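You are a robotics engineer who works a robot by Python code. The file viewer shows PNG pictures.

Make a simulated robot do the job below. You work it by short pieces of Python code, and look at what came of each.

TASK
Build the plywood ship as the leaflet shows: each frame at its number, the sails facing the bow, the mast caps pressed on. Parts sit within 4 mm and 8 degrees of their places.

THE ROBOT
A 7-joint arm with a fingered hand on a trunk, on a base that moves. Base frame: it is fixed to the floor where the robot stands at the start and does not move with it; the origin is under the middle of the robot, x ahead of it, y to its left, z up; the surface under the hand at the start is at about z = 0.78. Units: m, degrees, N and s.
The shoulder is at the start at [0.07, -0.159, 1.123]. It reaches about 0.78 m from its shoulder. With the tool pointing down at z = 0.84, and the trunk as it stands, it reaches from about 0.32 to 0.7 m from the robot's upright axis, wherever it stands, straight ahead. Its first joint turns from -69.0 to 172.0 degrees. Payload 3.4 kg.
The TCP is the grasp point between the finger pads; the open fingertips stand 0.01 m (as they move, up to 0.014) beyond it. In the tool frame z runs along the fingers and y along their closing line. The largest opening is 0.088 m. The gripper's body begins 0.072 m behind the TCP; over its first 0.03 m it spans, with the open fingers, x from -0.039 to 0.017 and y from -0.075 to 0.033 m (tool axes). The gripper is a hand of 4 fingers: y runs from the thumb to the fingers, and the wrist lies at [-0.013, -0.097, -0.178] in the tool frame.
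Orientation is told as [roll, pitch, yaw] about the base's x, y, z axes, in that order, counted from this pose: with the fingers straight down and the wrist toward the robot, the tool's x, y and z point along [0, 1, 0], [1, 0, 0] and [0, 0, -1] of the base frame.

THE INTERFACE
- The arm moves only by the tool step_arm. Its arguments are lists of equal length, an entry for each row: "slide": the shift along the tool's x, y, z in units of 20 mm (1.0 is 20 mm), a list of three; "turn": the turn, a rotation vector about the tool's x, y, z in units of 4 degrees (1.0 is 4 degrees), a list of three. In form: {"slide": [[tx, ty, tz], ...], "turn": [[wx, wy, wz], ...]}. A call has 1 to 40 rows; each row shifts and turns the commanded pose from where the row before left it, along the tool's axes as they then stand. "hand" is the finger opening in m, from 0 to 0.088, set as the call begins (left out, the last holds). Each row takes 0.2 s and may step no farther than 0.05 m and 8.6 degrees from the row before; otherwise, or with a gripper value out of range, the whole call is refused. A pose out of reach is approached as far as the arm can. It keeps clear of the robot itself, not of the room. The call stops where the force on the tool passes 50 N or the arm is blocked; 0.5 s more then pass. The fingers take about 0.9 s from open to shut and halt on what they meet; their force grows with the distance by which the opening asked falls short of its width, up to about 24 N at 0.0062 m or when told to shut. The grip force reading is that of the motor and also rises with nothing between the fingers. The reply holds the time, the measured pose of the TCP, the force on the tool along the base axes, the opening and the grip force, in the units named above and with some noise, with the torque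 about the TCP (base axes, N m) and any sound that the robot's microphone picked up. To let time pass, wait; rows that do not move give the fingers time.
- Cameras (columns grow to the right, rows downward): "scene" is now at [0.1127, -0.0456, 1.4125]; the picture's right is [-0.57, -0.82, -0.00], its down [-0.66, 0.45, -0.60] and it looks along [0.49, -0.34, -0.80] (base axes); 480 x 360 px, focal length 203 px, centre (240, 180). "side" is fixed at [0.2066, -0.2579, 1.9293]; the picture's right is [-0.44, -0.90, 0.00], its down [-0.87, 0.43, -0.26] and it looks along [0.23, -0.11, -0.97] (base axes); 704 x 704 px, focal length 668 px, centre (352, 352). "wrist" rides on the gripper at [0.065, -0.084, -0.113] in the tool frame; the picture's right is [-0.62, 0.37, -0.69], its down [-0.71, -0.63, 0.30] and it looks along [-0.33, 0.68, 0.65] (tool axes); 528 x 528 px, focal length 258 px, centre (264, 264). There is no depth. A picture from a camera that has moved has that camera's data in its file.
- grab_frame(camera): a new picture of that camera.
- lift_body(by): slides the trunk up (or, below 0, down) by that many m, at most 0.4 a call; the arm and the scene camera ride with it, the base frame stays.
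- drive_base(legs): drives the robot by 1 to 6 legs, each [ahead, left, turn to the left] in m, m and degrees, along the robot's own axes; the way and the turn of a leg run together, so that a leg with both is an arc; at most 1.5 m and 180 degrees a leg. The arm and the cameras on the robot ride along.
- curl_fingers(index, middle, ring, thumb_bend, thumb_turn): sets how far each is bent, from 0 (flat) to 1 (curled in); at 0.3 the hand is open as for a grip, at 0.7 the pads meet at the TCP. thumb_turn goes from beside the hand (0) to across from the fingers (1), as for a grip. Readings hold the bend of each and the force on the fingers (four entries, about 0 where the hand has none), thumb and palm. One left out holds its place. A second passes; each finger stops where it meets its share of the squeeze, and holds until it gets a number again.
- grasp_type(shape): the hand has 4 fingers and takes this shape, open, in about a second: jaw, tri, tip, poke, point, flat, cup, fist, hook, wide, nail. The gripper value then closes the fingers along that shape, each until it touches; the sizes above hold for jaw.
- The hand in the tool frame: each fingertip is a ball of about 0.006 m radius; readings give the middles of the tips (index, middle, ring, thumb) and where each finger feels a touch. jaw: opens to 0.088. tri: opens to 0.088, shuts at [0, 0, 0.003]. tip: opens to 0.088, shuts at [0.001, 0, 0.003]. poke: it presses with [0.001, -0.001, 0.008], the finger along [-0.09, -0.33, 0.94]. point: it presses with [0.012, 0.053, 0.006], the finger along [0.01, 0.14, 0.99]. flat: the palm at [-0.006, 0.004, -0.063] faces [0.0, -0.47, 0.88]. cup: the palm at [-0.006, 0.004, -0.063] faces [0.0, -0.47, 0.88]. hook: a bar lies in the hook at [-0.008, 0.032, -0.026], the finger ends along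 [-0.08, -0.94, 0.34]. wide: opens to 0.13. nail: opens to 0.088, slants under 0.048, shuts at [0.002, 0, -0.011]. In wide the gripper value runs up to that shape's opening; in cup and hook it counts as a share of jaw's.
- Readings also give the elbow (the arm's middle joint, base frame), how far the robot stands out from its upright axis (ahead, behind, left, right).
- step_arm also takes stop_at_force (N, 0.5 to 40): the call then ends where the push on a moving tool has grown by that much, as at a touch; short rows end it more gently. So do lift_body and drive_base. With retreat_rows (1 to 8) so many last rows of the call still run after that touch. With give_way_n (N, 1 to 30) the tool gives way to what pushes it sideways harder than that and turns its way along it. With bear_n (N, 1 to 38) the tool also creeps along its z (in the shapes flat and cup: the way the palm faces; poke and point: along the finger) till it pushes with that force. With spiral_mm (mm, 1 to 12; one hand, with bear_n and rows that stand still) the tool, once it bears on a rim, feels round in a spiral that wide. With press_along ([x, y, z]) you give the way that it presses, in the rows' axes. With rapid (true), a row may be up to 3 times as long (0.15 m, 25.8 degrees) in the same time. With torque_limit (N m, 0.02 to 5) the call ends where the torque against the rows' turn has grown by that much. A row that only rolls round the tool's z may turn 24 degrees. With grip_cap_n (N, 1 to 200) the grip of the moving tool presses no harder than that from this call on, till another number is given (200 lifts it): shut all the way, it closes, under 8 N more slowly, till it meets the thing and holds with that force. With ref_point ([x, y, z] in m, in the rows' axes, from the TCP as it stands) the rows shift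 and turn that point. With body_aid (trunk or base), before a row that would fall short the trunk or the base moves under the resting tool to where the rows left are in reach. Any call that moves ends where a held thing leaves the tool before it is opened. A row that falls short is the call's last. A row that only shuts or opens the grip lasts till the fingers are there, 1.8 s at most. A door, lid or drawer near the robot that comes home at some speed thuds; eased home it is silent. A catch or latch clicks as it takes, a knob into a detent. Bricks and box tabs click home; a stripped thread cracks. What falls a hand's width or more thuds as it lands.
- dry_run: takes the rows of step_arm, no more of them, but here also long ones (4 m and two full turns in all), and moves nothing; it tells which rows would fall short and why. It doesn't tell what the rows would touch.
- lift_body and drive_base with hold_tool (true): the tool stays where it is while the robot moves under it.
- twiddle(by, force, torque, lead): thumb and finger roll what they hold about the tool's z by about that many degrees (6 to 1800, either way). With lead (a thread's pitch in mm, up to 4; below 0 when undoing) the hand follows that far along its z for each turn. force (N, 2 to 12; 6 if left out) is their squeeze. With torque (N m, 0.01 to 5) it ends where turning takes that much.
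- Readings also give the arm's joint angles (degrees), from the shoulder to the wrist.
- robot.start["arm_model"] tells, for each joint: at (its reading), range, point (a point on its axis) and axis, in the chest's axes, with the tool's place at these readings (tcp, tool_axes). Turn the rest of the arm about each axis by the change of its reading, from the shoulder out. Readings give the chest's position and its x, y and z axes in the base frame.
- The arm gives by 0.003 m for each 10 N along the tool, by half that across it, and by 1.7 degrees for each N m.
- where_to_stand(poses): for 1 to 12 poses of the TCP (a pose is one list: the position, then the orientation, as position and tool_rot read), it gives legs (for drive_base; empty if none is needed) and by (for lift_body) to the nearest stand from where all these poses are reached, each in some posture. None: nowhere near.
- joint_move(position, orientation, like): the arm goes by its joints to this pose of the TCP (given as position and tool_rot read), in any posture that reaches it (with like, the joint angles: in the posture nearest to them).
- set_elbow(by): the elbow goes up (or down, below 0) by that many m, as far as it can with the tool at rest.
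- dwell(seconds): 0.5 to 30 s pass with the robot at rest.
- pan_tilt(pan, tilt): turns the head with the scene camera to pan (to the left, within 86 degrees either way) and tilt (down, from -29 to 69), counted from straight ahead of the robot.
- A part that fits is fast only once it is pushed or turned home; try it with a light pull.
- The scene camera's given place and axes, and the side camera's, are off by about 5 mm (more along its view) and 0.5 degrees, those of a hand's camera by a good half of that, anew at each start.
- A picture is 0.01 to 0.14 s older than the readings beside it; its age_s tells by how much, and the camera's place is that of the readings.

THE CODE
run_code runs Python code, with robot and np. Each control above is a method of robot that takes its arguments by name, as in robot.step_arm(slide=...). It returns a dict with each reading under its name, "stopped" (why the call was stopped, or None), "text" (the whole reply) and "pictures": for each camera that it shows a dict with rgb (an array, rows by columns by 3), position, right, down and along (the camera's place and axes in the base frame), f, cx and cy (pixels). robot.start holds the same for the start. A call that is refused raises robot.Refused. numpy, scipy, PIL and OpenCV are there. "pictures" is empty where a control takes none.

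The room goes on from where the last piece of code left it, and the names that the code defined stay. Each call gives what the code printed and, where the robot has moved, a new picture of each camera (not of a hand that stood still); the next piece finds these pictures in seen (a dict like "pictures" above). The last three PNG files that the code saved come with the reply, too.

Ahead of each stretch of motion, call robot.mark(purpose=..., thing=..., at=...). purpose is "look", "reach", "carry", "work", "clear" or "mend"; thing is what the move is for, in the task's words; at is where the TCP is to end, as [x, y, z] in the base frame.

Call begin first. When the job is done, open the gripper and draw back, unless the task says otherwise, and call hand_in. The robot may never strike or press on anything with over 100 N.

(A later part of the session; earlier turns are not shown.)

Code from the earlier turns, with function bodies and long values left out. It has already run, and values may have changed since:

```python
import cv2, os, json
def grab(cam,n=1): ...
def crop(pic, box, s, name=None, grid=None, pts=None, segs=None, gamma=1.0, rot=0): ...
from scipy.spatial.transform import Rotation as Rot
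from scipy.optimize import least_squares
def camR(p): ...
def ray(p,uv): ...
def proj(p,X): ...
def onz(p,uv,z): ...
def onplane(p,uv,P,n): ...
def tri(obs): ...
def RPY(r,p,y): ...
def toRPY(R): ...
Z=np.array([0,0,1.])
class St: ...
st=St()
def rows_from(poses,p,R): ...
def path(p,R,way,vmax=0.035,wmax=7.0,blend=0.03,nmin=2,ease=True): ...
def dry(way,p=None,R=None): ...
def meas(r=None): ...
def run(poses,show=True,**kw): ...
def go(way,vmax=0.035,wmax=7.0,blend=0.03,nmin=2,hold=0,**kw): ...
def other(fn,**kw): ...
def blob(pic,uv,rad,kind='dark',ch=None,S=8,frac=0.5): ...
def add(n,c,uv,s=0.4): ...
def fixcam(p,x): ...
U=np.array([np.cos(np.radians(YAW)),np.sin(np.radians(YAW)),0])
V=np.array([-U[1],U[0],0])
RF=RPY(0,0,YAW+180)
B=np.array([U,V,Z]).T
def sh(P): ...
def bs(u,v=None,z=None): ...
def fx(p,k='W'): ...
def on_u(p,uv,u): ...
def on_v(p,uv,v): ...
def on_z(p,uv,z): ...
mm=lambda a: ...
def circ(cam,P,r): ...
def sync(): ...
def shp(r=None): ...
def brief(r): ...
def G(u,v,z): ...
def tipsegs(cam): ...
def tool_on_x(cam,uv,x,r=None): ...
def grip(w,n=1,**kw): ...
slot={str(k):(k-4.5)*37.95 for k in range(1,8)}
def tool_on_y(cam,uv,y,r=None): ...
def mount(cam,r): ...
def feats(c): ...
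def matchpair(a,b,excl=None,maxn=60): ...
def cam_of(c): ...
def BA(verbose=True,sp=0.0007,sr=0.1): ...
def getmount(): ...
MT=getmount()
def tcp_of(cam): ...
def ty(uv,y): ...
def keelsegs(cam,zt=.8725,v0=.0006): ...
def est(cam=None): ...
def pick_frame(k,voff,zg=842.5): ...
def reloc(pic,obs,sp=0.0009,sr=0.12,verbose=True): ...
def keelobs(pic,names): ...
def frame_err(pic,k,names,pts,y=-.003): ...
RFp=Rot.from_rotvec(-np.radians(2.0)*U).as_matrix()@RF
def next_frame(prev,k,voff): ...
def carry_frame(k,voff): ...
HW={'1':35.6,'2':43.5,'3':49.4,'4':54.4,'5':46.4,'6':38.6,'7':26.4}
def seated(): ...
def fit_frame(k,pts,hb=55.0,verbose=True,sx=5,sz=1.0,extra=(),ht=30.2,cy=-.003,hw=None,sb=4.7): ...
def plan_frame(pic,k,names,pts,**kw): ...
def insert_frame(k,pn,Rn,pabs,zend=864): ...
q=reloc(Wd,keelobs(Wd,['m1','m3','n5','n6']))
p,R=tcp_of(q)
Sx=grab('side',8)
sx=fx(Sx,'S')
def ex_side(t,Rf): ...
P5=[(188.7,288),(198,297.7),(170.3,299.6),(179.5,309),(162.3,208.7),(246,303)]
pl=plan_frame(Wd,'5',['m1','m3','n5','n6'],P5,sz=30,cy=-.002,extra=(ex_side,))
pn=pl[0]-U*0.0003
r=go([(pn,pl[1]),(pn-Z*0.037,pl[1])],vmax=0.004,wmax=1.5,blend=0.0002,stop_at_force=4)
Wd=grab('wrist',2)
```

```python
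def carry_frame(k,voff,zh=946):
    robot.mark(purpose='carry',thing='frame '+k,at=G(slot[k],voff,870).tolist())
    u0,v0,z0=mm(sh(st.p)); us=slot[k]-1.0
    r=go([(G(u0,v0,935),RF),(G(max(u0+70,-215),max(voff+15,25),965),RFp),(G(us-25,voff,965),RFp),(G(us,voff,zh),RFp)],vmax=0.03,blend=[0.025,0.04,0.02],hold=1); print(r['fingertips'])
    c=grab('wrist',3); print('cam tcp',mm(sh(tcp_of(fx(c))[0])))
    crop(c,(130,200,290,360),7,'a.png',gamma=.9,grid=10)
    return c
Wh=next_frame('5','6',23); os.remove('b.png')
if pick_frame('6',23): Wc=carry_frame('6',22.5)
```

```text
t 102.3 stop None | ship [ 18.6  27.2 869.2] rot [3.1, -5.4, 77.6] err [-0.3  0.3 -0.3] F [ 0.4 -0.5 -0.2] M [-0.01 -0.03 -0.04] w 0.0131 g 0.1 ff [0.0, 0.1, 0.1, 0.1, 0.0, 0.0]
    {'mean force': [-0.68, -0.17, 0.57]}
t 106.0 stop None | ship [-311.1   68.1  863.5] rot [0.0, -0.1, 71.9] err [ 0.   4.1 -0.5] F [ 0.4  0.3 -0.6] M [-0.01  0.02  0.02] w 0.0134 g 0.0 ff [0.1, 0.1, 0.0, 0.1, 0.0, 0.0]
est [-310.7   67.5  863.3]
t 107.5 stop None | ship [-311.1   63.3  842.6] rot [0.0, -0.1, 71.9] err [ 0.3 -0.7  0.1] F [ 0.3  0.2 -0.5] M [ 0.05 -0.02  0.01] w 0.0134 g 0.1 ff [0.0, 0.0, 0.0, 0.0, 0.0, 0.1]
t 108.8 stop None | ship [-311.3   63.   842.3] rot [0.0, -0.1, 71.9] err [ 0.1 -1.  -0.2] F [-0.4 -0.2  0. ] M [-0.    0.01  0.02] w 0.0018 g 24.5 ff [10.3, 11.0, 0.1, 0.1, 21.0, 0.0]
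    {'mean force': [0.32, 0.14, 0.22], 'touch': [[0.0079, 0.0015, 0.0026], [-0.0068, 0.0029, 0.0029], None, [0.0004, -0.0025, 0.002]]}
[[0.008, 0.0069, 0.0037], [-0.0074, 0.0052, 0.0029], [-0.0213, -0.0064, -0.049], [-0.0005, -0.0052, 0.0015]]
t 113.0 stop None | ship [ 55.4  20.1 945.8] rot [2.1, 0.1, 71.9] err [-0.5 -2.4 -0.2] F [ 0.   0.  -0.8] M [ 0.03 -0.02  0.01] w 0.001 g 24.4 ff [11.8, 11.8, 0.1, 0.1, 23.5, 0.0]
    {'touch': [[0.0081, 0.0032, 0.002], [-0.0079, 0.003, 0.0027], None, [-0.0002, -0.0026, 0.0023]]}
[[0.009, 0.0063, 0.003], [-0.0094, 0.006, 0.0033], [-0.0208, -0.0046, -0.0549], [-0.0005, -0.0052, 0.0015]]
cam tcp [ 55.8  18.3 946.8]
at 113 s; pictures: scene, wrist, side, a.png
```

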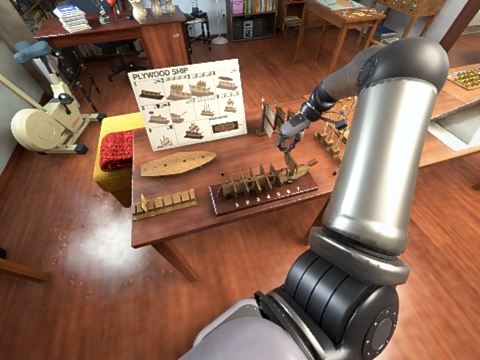

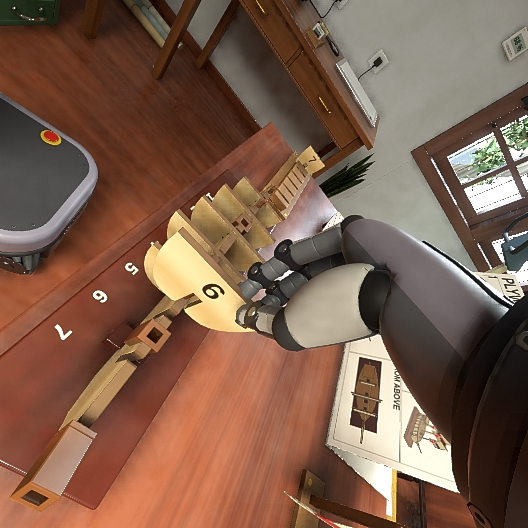

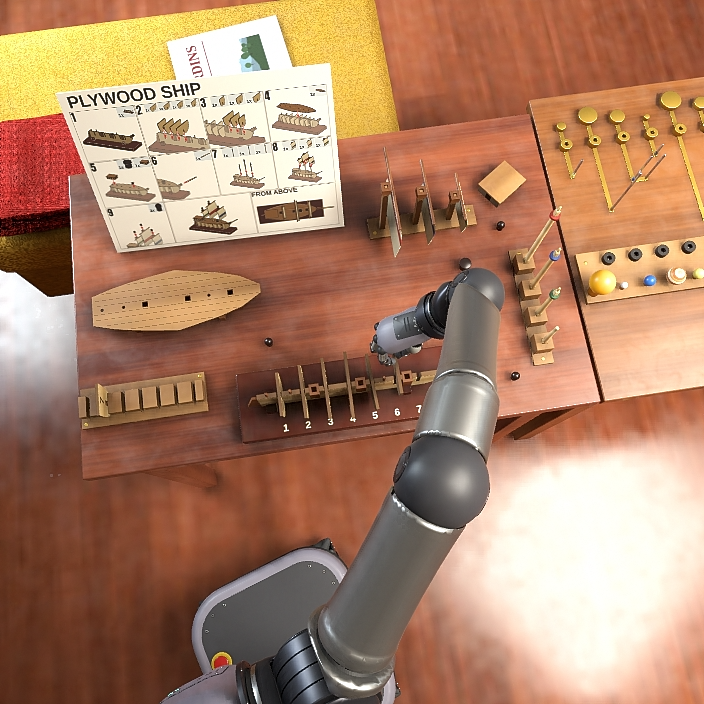

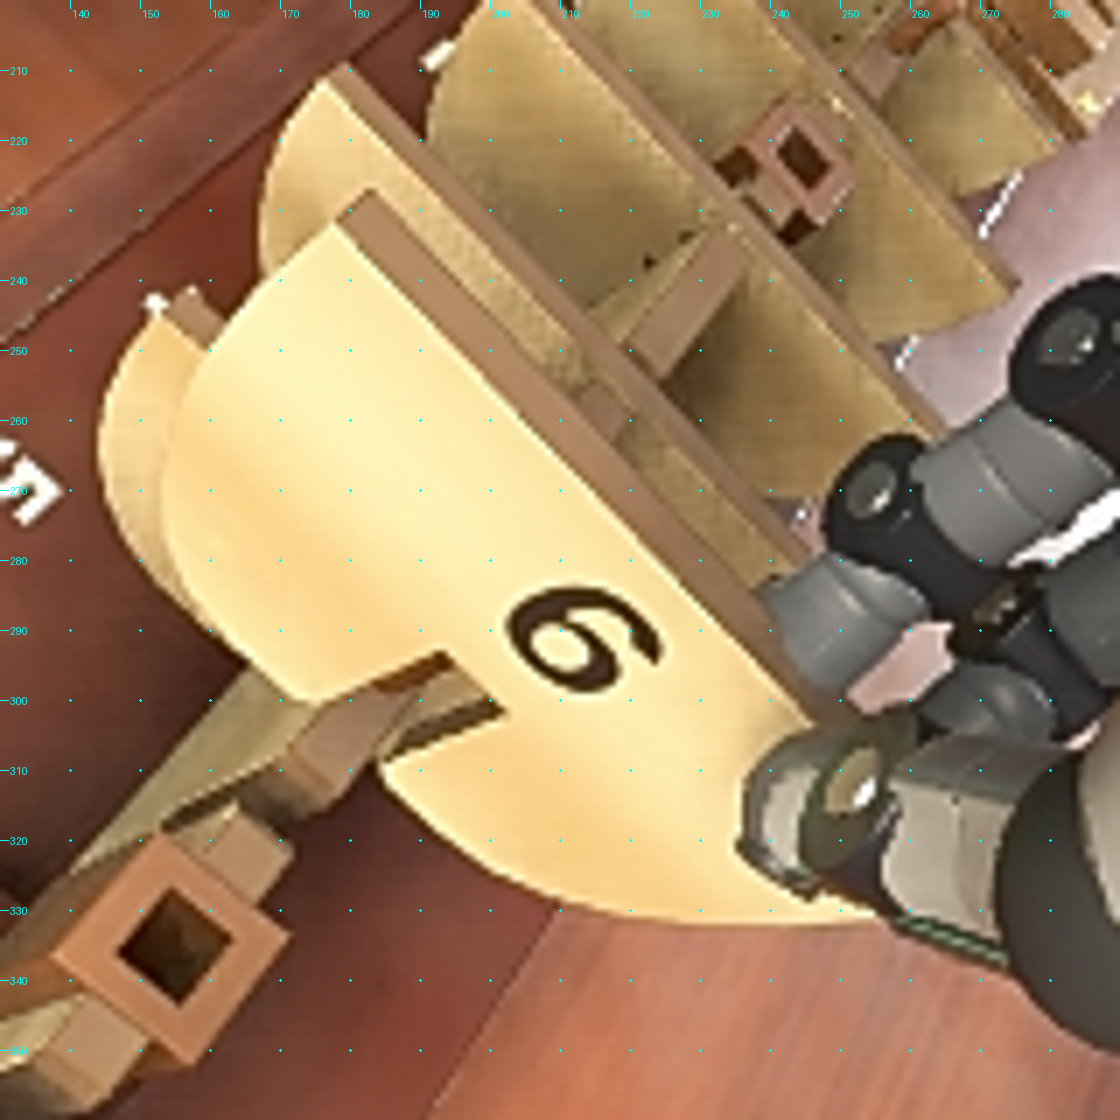

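```python
P6=[(193.5,292.5),(202.8,301.5),(174.3,300.7),(184,309.2),(177.5,231.8),(246,303.3)]
Sx=grab('side',8); sx=fx(Sx,'S'); crop(Sx,(370,340,430,420),10,'b.png',grid=10)
pl=plan_frame(Wc,'6',['m1','m3','n5','n6','n7'],P6,cy=-.0024)
```

```text
reloc shift [-0.2  0.5 -0.1] [ 0.    0.01 -0.03] res [[-0.1, -0.0], [0.1, 0.1], [0.0, 0.0], [0.1, -0.1], [-0.0, -0.0]]
tcp [ 55.5  18.8 946.8] cmd [ 55.9  22.5 946. ]
t [21.2 -2.3 -3.3] rot [ 1.37  0.69 -0.08] [0.1 0. ] cost 0.5 sd [0.2 0.6 0.9] [0.6 0.5 0.7]
slot mid now [ 56.5  -4.4 905.9] want 57.1 0.6
move [1.7 3.  1.1] turn [2.7 1.5 0.1]
at 113 s; pictures: b.png
```

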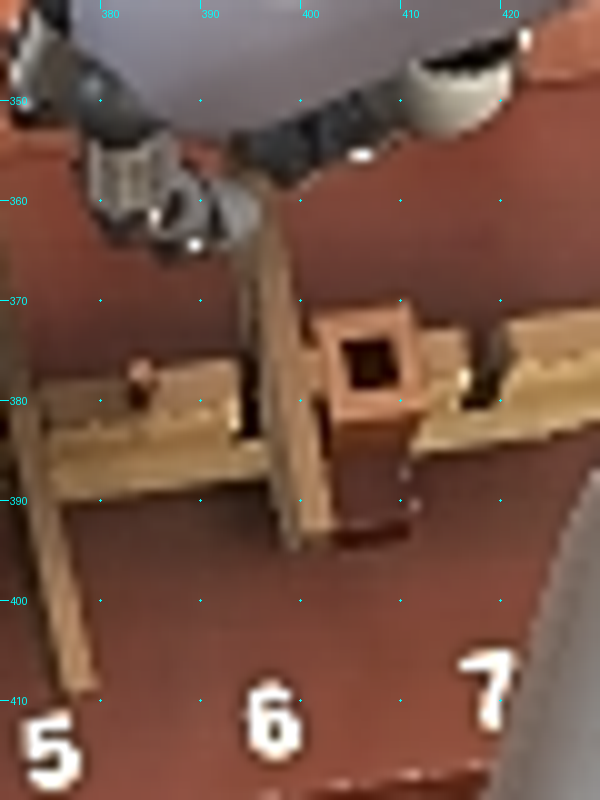

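```python
def mk_side(pic,names,k,sx,uvs):
    q=reloc(pic,keelobs(pic,names),verbose=False); p,R=tcp_of(q)
    def ex(t,Rf):
        a=p+R@(t+Rf@np.array([HW[k]/1000,.0024,0])); b=p+R@(t+Rf@np.array([-.025,.0024,0]))
        A,Bq=proj(sx,[a,b]); d=(Bq-A)/np.linalg.norm(Bq-A); n=np.array([-d[1],d[0]])
        return np.array([(np.array(uv)-A)@n/0.3 for uv in uvs])
    return ex
nm=['m1','m3','n5','n6','n7']
pl=plan_frame(Wc,'6',nm,P6,cy=-.0024,extra=(mk_side(Wc,nm,'6',sx,[(396.4,361),(401.8,392.5)]),))
def lower_to(pl,z):
    pn,Rn,pabs=pl
    r=go([(pn-Z*.008,Rn),(pn+Z*(z/1000-pabs[2]),Rn)],vmax=0.005,wmax=2.5,blend=0.003,stop_at_force=3,hold=1)
    c=grab('wrist',4); crop(c,(150,205,260,325),9,'a.png',grid=5,gamma=.9)
    s=grab('side',8); uv=proj(fx(s,'S'),st.p).astype(int); crop(s,(uv[0]-25,uv[1]-20,uv[0]+35,uv[1]+55),10,'b.png',grid=10)
    return c,fx(s,'S')
Wc,sx=lower_to(pl,905)
```

```text
reloc shift [-0.2  0.5 -0.1] [ 0.    0.01 -0.03] res [[-0.1, -0.0], [0.1, 0.1], [0.0, 0.0], [0.1, -0.1], [-0.0, -0.0]]
tcp [ 55.5  18.8 946.8] cmd [ 55.9  22.5 946. ]
t [21.2 -2.1 -3.1] rot [ 1.43  0.63 -0.01] [0.1 0. ] cost 0.56 sd [0.2 0.2 0.4] [0.5 0.4 0.4]
slot mid now [ 56.3  -4.4 905.7] want 57.1 0.6
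move [1.8 3.  1.1] turn [2.7 1.5 0.1]
t 116.0 stop None | ship [ 57.5  22.7 904.8] rot [-0.4, -1.3, 71.9] err [-0.2 -2.8  0.6] F [ 1.  -0.1  0. ] M [0.02 0.03 0.01] w 0.0019 g 23.7 ff [10.9, 11.3, 0.0, 0.1, 22.3, 0.0]
    {'touch': [[0.0057, 0.0034, 0.0022], [-0.0091, 0.003, 0.0028], None, [-0.0004, -0.0019, 0.0023]]}
at 116 s; pictures: scene, wrist, side, a.png, b.png
```

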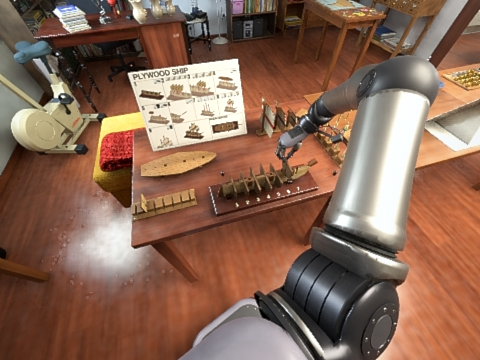

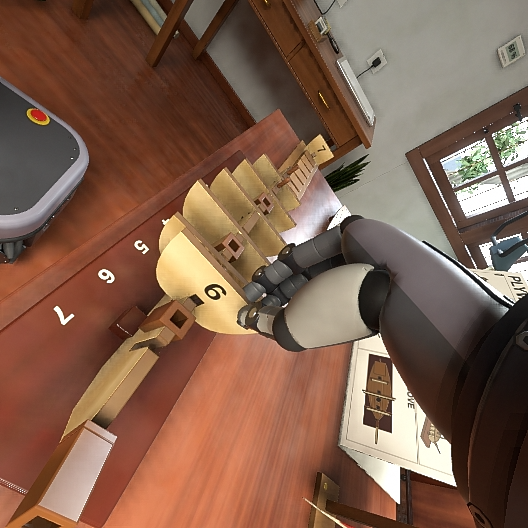

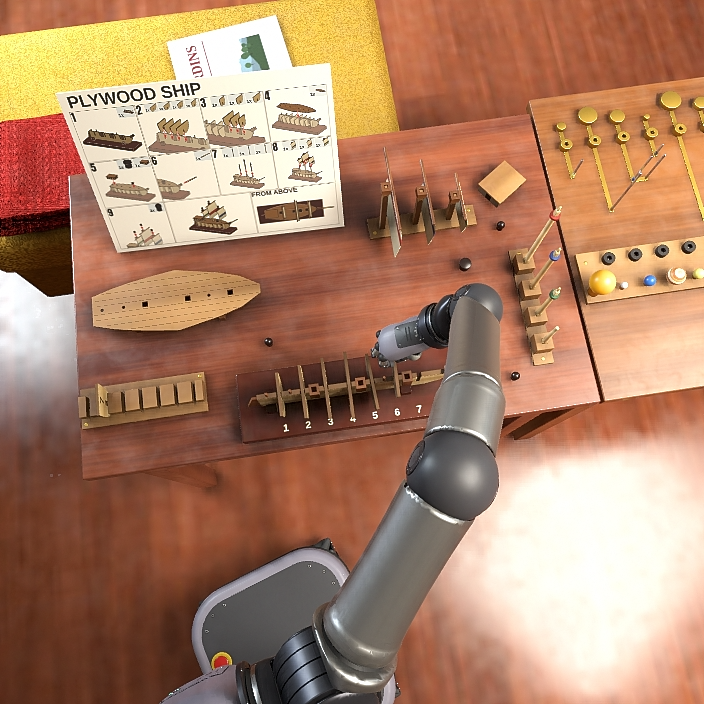

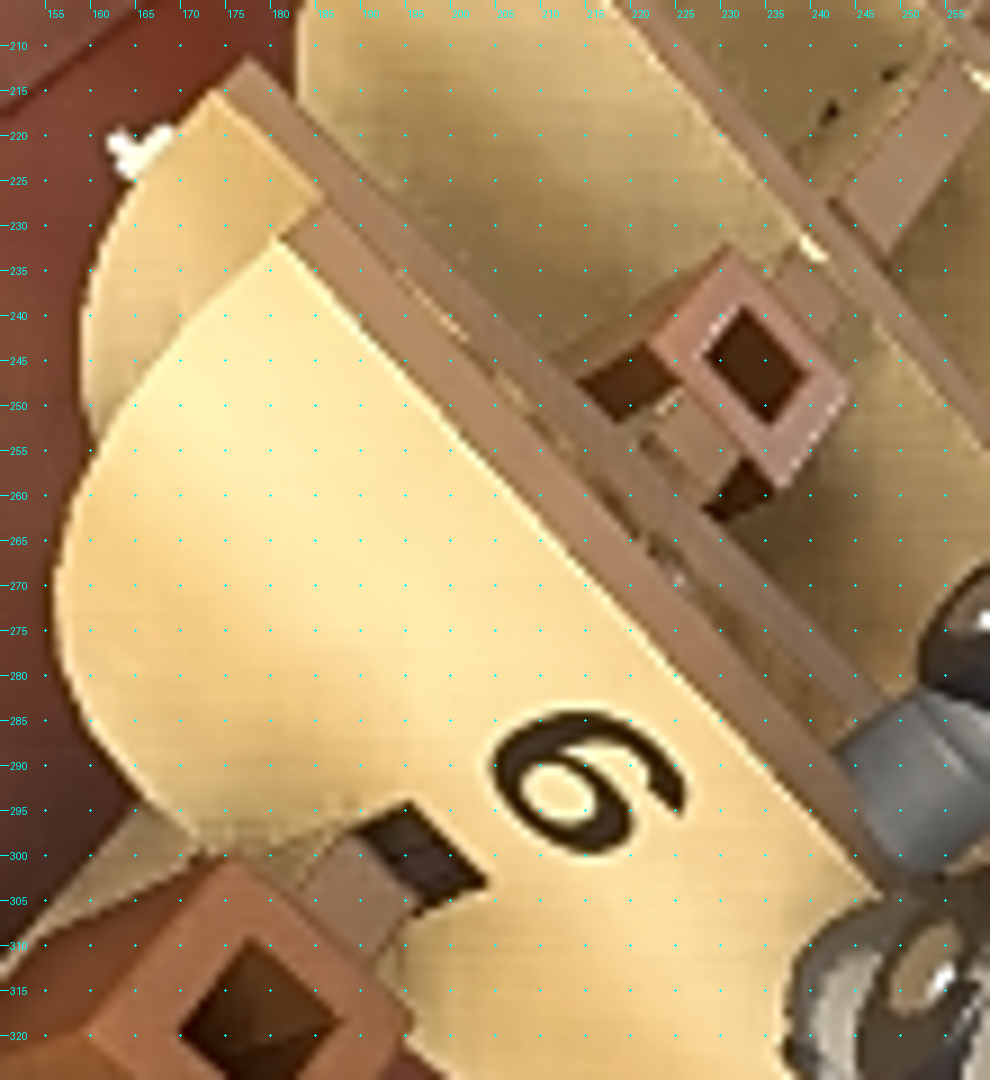

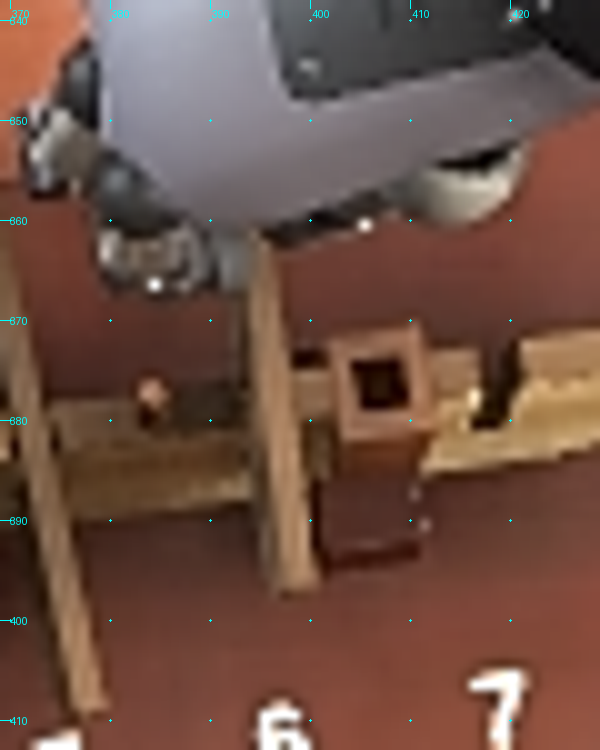

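```python
def fit_frame(k,pts,hb=54.0,verbose=True,sx=5,sz=1.0,extra=(),ht=30.2,cy=-.003,hw=None,sb=4.7,rx0=0):
    M=np.array([[4.3,0,ht],[-4.3,0,ht],[sb,0,hb],[-sb,0,hb],[hw or HW[k],0,0]])/1000
    ok=[i for i in range(5) if pts[i] is not None]; obs=np.array([pts[i] for i in ok])
    def pose(x): return x[:3],Rot.from_rotvec(x[3:6]).as_matrix()
    def res(x):
        t,R=pose(x); M2=M.copy(); M2[2:4,2]+=x[6]; M2[:2,2]+=x[7]
        e=(proj(MT,t+M2[ok]@R.T)-obs).ravel()/0.5
        a,b=proj(MT,t+np.array([[.03,0,0],[-.03,0,0]])@R.T); d=(b-a)/np.linalg.norm(b-a); le=((np.array(pts[5])-a)@np.array([-d[1],d[0]]))/0.5
        c=(R.T@(np.array([0,cy,.002])-t))[1]/0.0005
        return np.concatenate([e,[le,c,(x[3]-np.radians(rx0))/np.radians(sx),x[5]/np.radians(sz),x[6]/0.001,x[7]/0.0005]]+[f(t,R) for f in extra])
    s=least_squares(res,np.array([.025,-.003,-.002,0,0,0,0,0]),x_scale=[.001]*3+[.02]*3+[.001]*2)
    t,R=pose(s.x); sd=np.sqrt(np.diag(np.linalg.inv(s.jac.T@s.jac)))
    if verbose: print('t',mm(t),'rot',np.degrees(s.x[3:6]).round(2),mm(s.x[6:]),'cost',s.cost.round(2),'sd',mm(sd[:3]),np.degrees(sd[3:6]).round(1))
    return t,R
nm=['m2','m3','n5','n6','n7']
P6=[(195.3,293.5),(204.5,303.2),None,None,(180.5,231),(247,304)]
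pl=plan_frame(Wc,'6',nm,P6,cy=-.0022,extra=(mk_side(Wc,nm,'6',sx,[(394.9,363),(398.8,396.5)]),))
```

```text
reloc shift [ 0.3 -0.3  0.8] [ 0.03 -0.03  0.03] res [[0.0, -0.0], [0.1, 0.1], [-0.1, -0.1], [0.1, -0.2], [-0.2, -0.0]]
tcp [ 57.2  21.6 904.7] cmd [ 57.8  25.5 904.2]
t [20.4 -1.1 -2.7] rot [ 2.65 -0.84  2.65] [ 0.  -0.1] cost 0.6 sd [0.2 0.3 0.4] [0.9 0.5 0.5]
slot mid now [ 57.    2.3 862.2] want 57.1 0.6
move [ 0.2 -0.7 -0.5] turn [-1.3  1.3  2.8]
at 116 s; pictures: none, as the robot has not moved
```

```python
def finish_frame(pl,zend=864):
    pn,Rn,pabs=pl
    r=go([(pn,Rn),(pn+Z*(zend/1000-pabs[2]),Rn)],vmax=0.004,wmax=2,blend=0.0005,stop_at_force=4)
    c=grab('wrist',2); print('cam tcp',mm(sh(tcp_of(fx(c))[0]))); crop(c,(130,190,290,350),5,'c.png',gamma=.9,grid=10); return c
Wd=finish_frame(pl)
```

```text
t 119.5 stop stopped in row 15: the force on the tool changed by as much as was asked; the commanded pose now lies on the row's line, as far along as the tool got | ship [ 57.8  20.9 868.9] rot [0.6, -2.8, 74.7] err [0. 0. 0.] F [-0.2  0.   1. ] M [-0.03  0.01 -0.05] w 0.0013 g 23.7 ff [11.6, 10.9, 0.1, 0.0, 21.5, 0.0]
    {'touch': [[0.0046, 0.0034, 0.0018], [-0.0096, 0.0031, 0.0032], None, [-0.002, -0.0021, 0.0019]], 'stopped in row 15': "the force on the tool changed by as much as was asked; the commanded pose now lies on the row's line, as far along as the tool got"}
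cam tcp [ 57.   20.3 869.2]
at 120 s; pictures: scene, wrist, side, c.png
```

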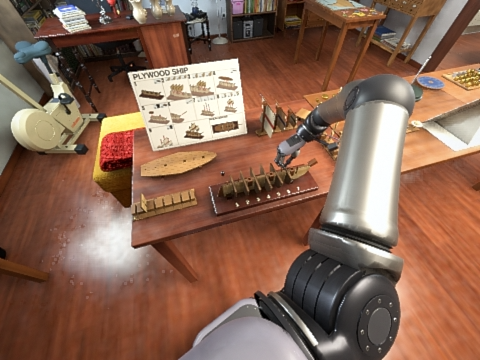

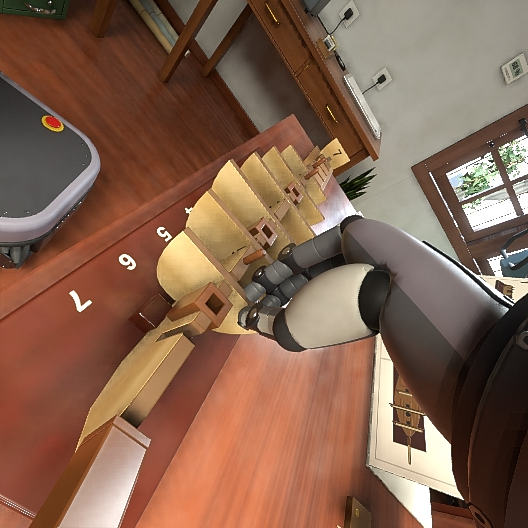

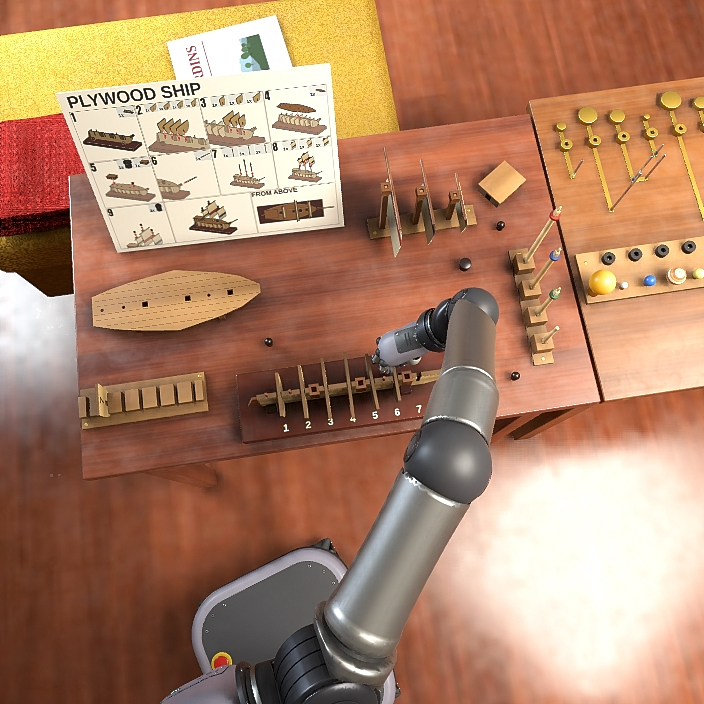

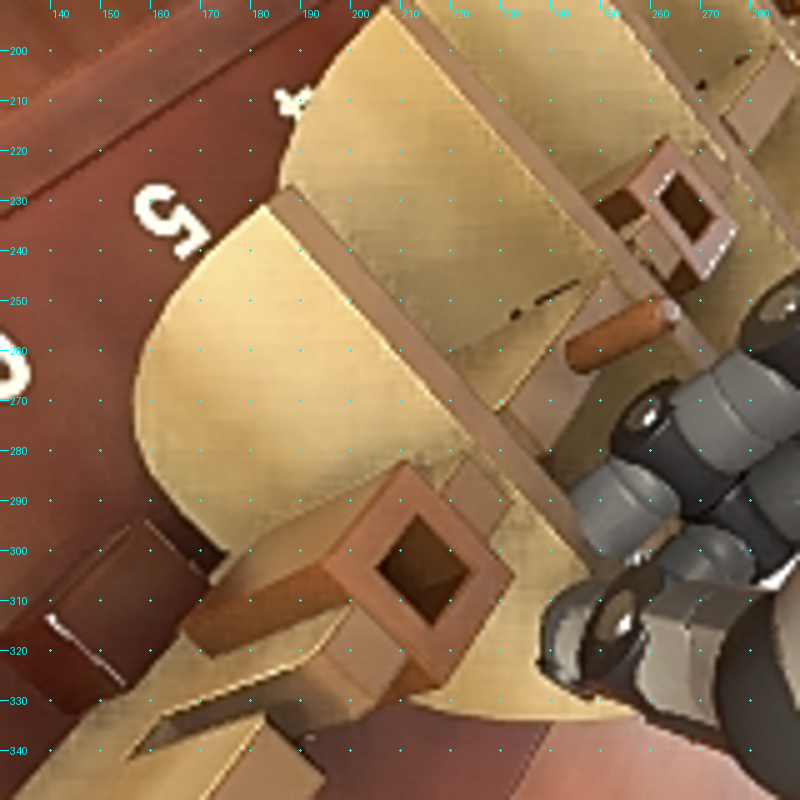

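```python
Wh=next_frame('6','7',8); os.remove('b.png')
if pick_frame('7',8,zg=842.5): Wc=carry_frame('7',8,zh=940)
Sx=grab('side',8); sx=fx(Sx,'S'); crop(Sx,(395,340,455,410),10,'b.png',grid=10)
```

```text
t 121.0 stop None | ship [ 58.2  20.8 868.6] rot [0.6, -2.7, 74.6] err [ 0.4 -0.1 -0.3] F [ 0.3  0.8 -0.9] M [ 0.02 -0.02 -0.01] w 0.0123 g 0.0 ff [0.0, 0.1, 0.0, 0.1, 0.0, 0.1]
    {'mean force': [0.01, 0.15, 0.23]}
t 125.5 stop None | ship [-430.4   48.6  863.6] rot [0.0, -0.1, 72.4] err [ 0.3 -0.4 -0.4] F [-0.2 -0.4  0.2] M [-0.01 -0.01 -0.01] w 0.0129 g 0.0 ff [0.0, 0.0, 0.1, 0.0, 0.0, 0.0]
est [-430.5   49.   864. ]
t 126.9 stop None | ship [-431.7   49.8  842.9] rot [0.0, -0.1, 72.4] err [-0.7  0.8  0.4] F [-0.1 -0.1  0.8] M [-0.01 -0.01  0.02] w 0.0129 g 0.0 ff [0.1, 0.0, 0.1, 0.0, 0.0, 0.0]
t 129.0 stop None | ship [-431.2   49.8  842.7] rot [0.0, -0.2, 72.3] err [-0.2  0.8  0.2] F [-2.2  1.8  0.7] M [ 0.02  0.05 -0.05] w 0.0001 g 24.3 ff [14.0, 11.5, 0.0, 0.0, 23.2, 0.0]
    {'mean force': [0.46, 0.61, 0.4], 'touch': [[0.0105, 0.0015, 0.0026], [-0.0069, 0.0009, 0.0034], None, [0.0013, -0.0035, 0.0031]]}
[[0.0109, 0.0038, 0.0026], [-0.0073, 0.0036, 0.0033], [-0.0208, -0.005, -0.0537], [0.0014, -0.0068, 0.0021]]
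t 134.9 stop None | ship [ 95.2   7.6 941.1] rot [1.8, 0.0, 72.1] err [ 1.3 -0.4  1.1] F [ 0.3  0.3 -0.2] M [-0.01 -0.03  0.  ] w 0.0001 g 24.8 ff [11.7, 11.7, 0.0, 0.0, 23.4, 0.1]
    {'touch': [[0.0067, 0.0036, 0.0025], [-0.0062, 0.0004, 0.0032], None, [0.0007, -0.0035, 0.0022]]}
[[0.0078, 0.0063, 0.0031], [-0.0075, 0.0032, 0.0023], [-0.0213, -0.003, -0.0546], [0.0014, -0.0068, 0.0021]]
cam tcp [ 94.2   6.3 940.7]
at 135 s; pictures: scene, wrist, side, a.png, b.png
```

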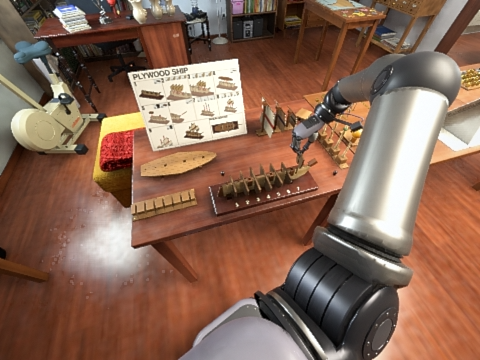

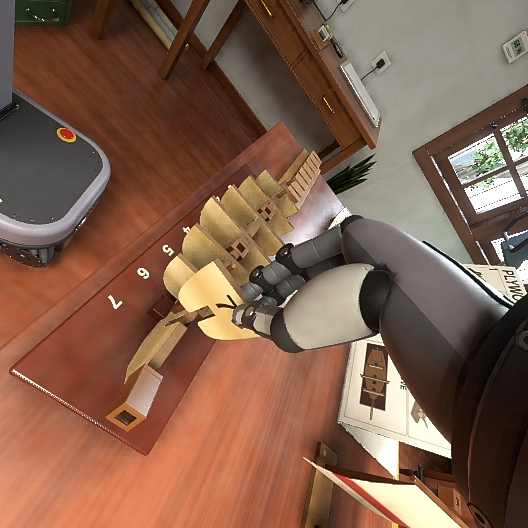

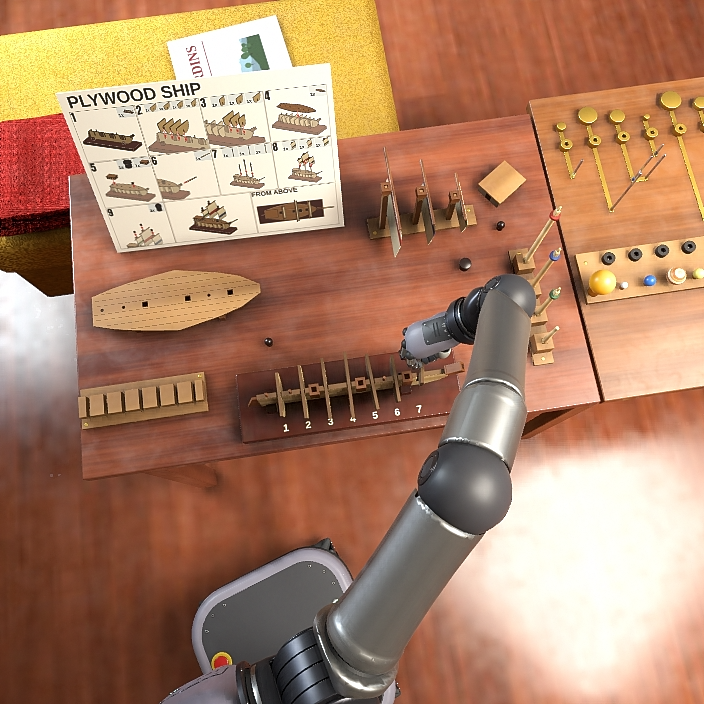

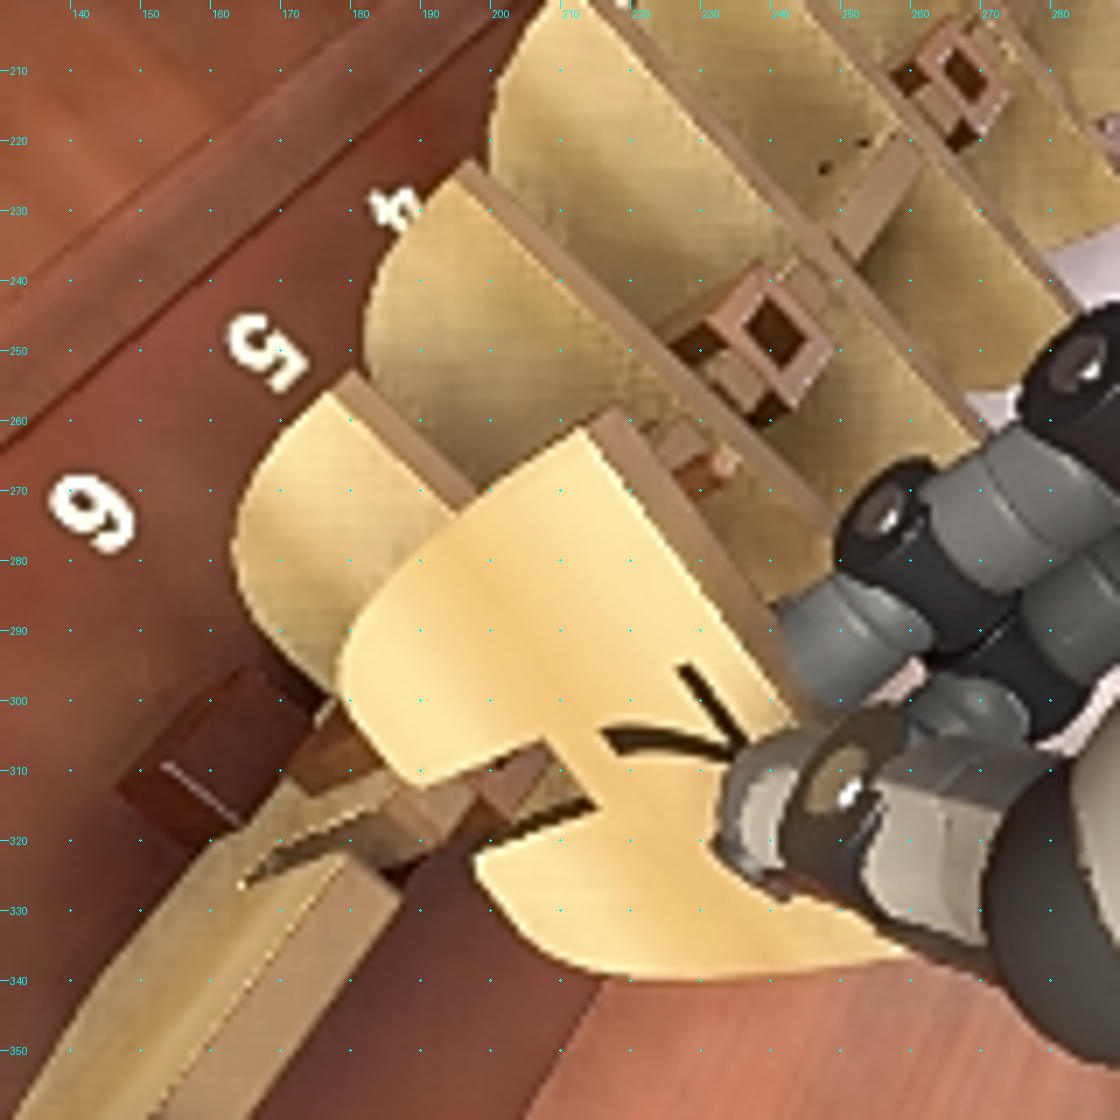

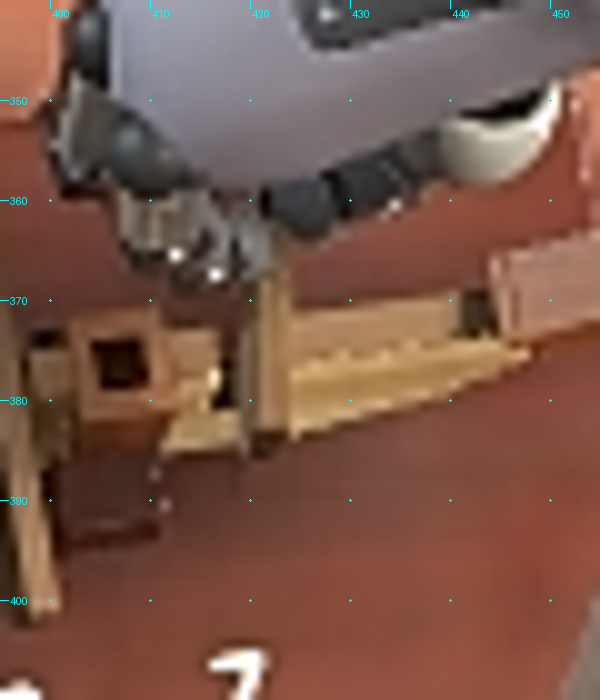

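```python
nm=['m1','m2','n5','n6','n7']
P7=[(207.7,305.2),(215.5,315.3),(190,313),(197.3,322.7),(213,260.7),(243.5,303)]
pl=plan_frame(Wc,'7',nm,P7,cy=-.003,sz=20,extra=(mk_side(Wc,nm,'7',sx,[(422.6,366),(422.5,382)]),))
assert np.linalg.norm(pl[0]-st.p)<0.007
Wc,sx=lower_to(pl,906)
```

```text
reloc shift [ 0.4  0.8 -0. ] [-0.02  0.01  0.02] res [[0.1, 0.0], [0.0, 0.3], [-3.0, -3.5], [0.4, 0.1], [0.3, 0.2]]
tcp [ 94.7   7.1 940.7] cmd [ 93.9   8.  940. ]
t [ 9.7 -1.6 -1.8] rot [ 1.07 -2.32 11.03] [-0.2  0.1] cost 2.66 sd [0.3 0.3 0.4] [0.6 0.4 0.7]
slot mid now [ 95.   -1.7 897.7] want 95.1 0.6
move [-0.6  2.6 -0.1] turn [-0.5  1.3 11. ]
t 137.3 stop stopped in row 9: the force on the tool changed by as much as was asked; the commanded pose now lies on the row's line, as far along as the tool got | ship [ 94.2  10.5 923.7] rot [2.0, -1.4, 83.1] err [0. 0. 0.] F [-0.7 -0.8  0.8] M [0.01 0.03 0.01] w 0.0002 g 24.4 ff [10.5, 12.5, 0.0, 0.0, 22.6, 0.0]
    {'touch': [[0.0038, 0.0024, 0.0035], [-0.0068, 0.001, 0.0031], None, [-0.0002, -0.0031, 0.0013]], 'stopped in row 9': "the force on the tool changed by as much as was asked; the commanded pose now lies on the row's line, as far along as the tool got"}
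at 137 s; pictures: scene, wrist, side, a.png, b.png
```

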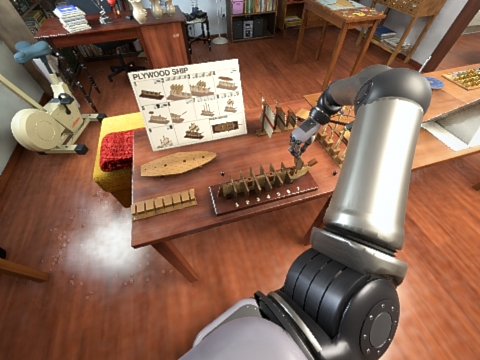

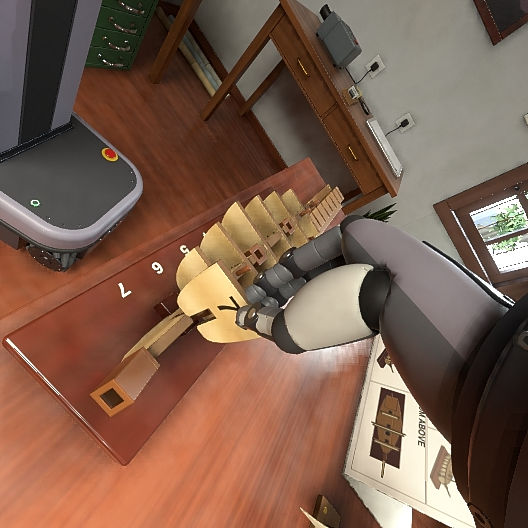

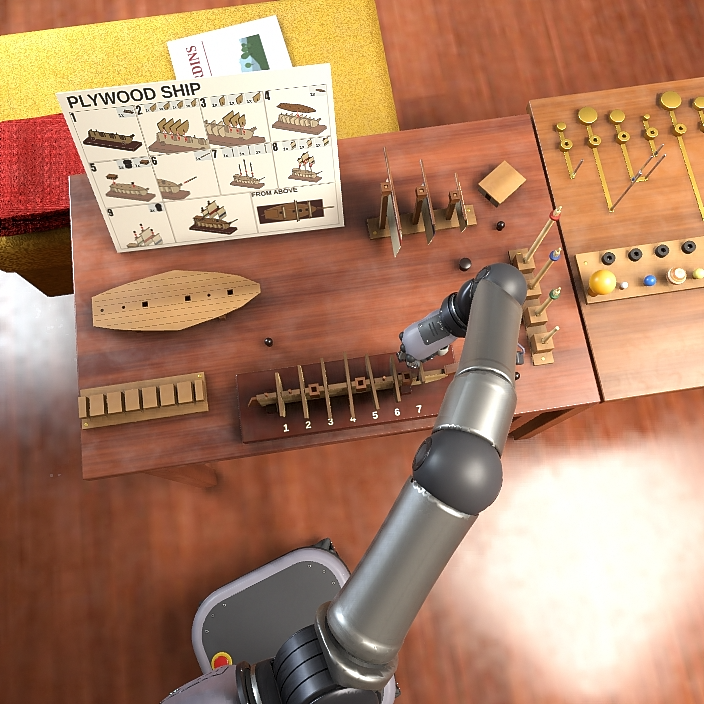

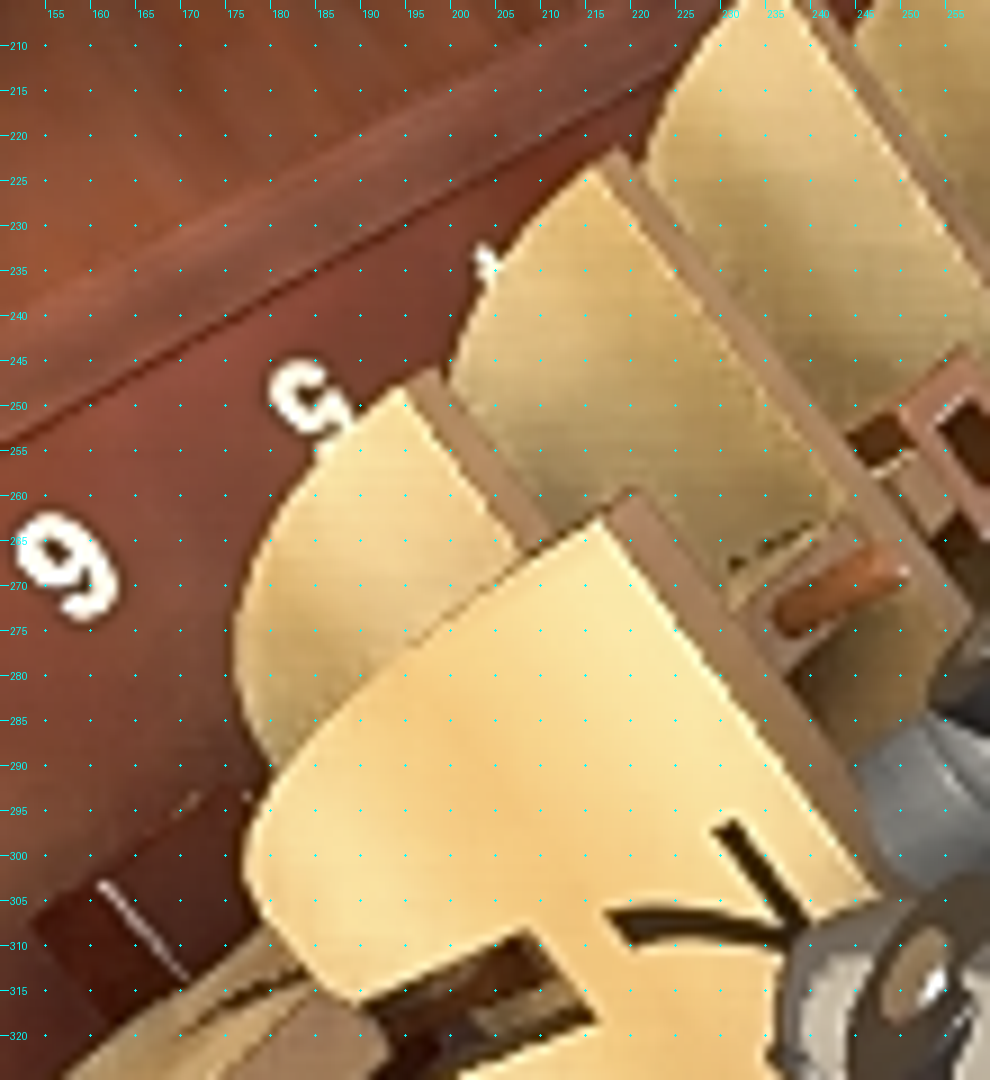

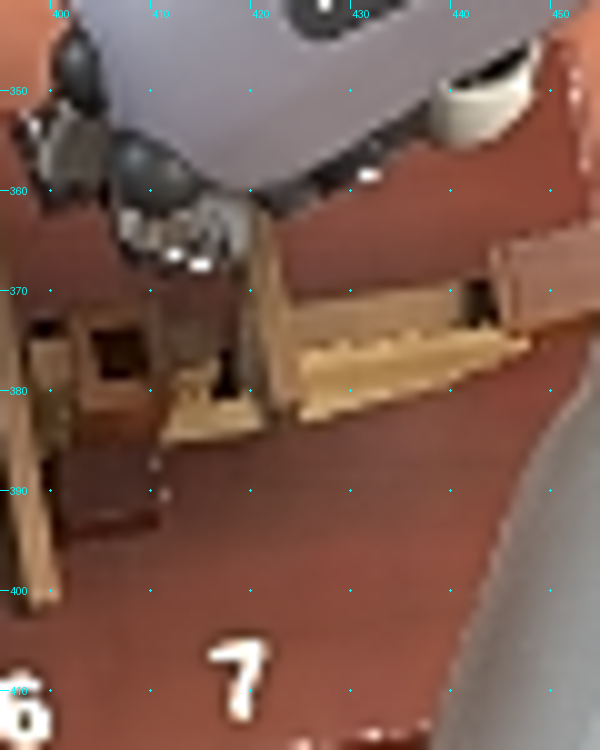

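```python
crop(Wc,(160,250,260,345),11,'a.png',grid=5,gamma=.9,segs=keelsegs(reloc(Wc,keelobs(Wc,['m1','m2','n6','n7']))))
```

```text
reloc shift [ 0.  -0.2  0.3] [ 0.05  0.01 -0.02] res [[0.0, -0.2], [0.0, 0.1], [0.1, -0.0], [-0.1, 0.1]]
at 137 s; pictures: a.png
```

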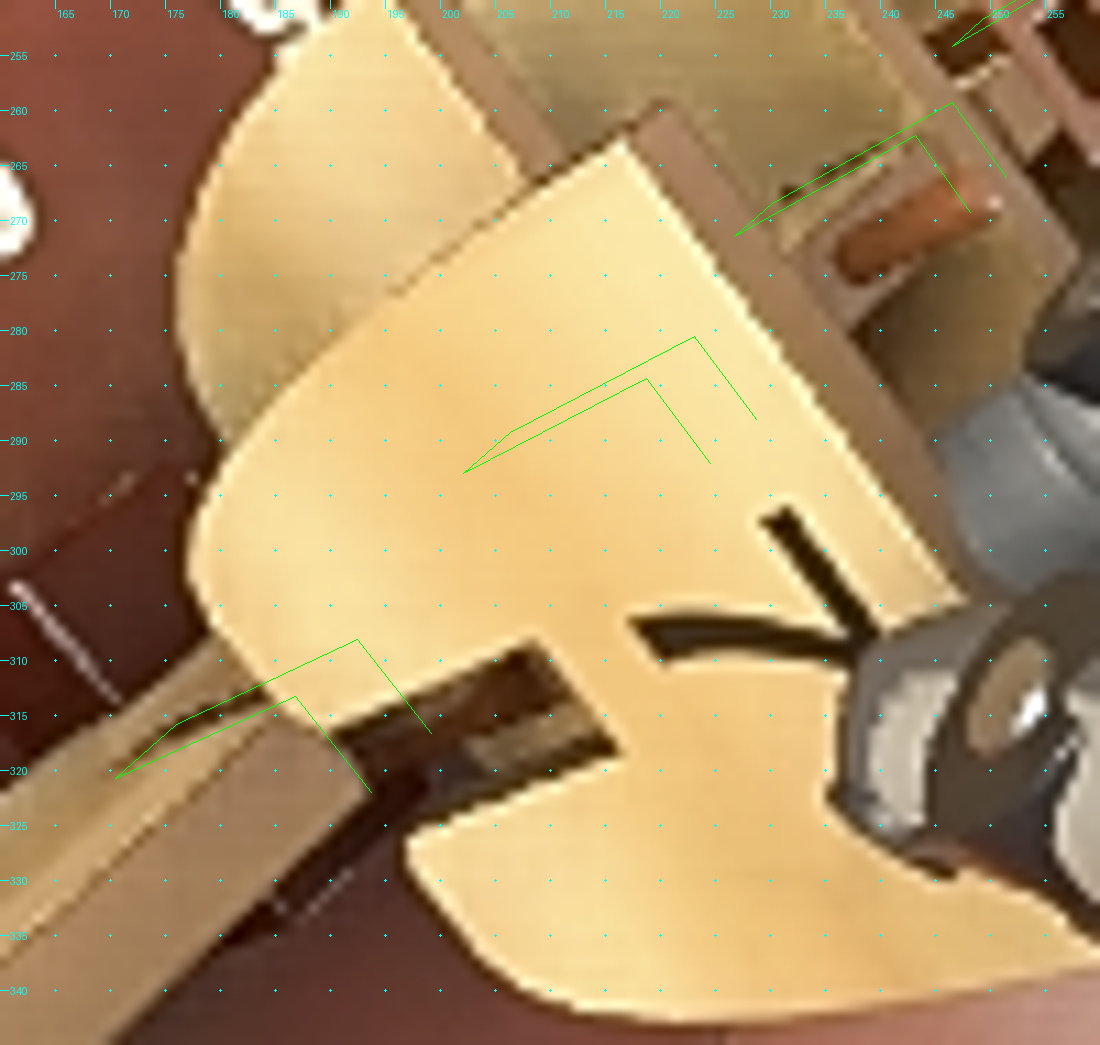

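```python
robot.mark(purpose='mend',thing='frame 7',at=G(slot['7'],8,882).tolist())
r=go([(st.p+Z*0.004,st.R),(st.p+Z*0.0045-V*0.002-U*0.0005,st.R)],vmax=0.004,blend=0.001,hold=1); print(r['fingertips'])
Wc=grab('wrist',4); Sx=grab('side',8); sx=fx(Sx,'S'); crop(Sx,(395,340,455,410),10,'b.png',grid=10)
crop(Wc,(160,250,260,345),11,'a.png',grid=5,gamma=.9,segs=keelsegs(reloc(Wc,keelobs(Wc,['m1','m2','n6','n7']))))
```

```text
t 138.6 stop None | ship [ 92.7   9.4 928.2] rot [2.0, -1.4, 83.1] err [-0.9  0.9  0. ] F [-0.6  0.9 -0.5] M [-0.01 -0.01 -0.04] w 0.0001 g 23.8 ff [7.9, 13.8, 0.0, 0.0, 21.6, 0.0]
    {'touch': [[0.0053, 0.0009, 0.0017], [-0.0075, 0.0025, 0.0029], None, [-0.0033, -0.0027, 0.0019]]}
[[0.0049, 0.0032, 0.0015], [-0.0067, 0.0047, 0.0036], [-0.0213, -0.003, -0.0546], [-0.0024, -0.0068, 0.0014]]
reloc shift [0.2 0.2 0.4] [ 0.02  0.03 -0.04] res [[0.0, -0.2], [0.0, 0.1], [0.1, 0.1], [-0.1, 0.2]]
at 139 s; pictures: scene, wrist, side, b.png, a.png
```

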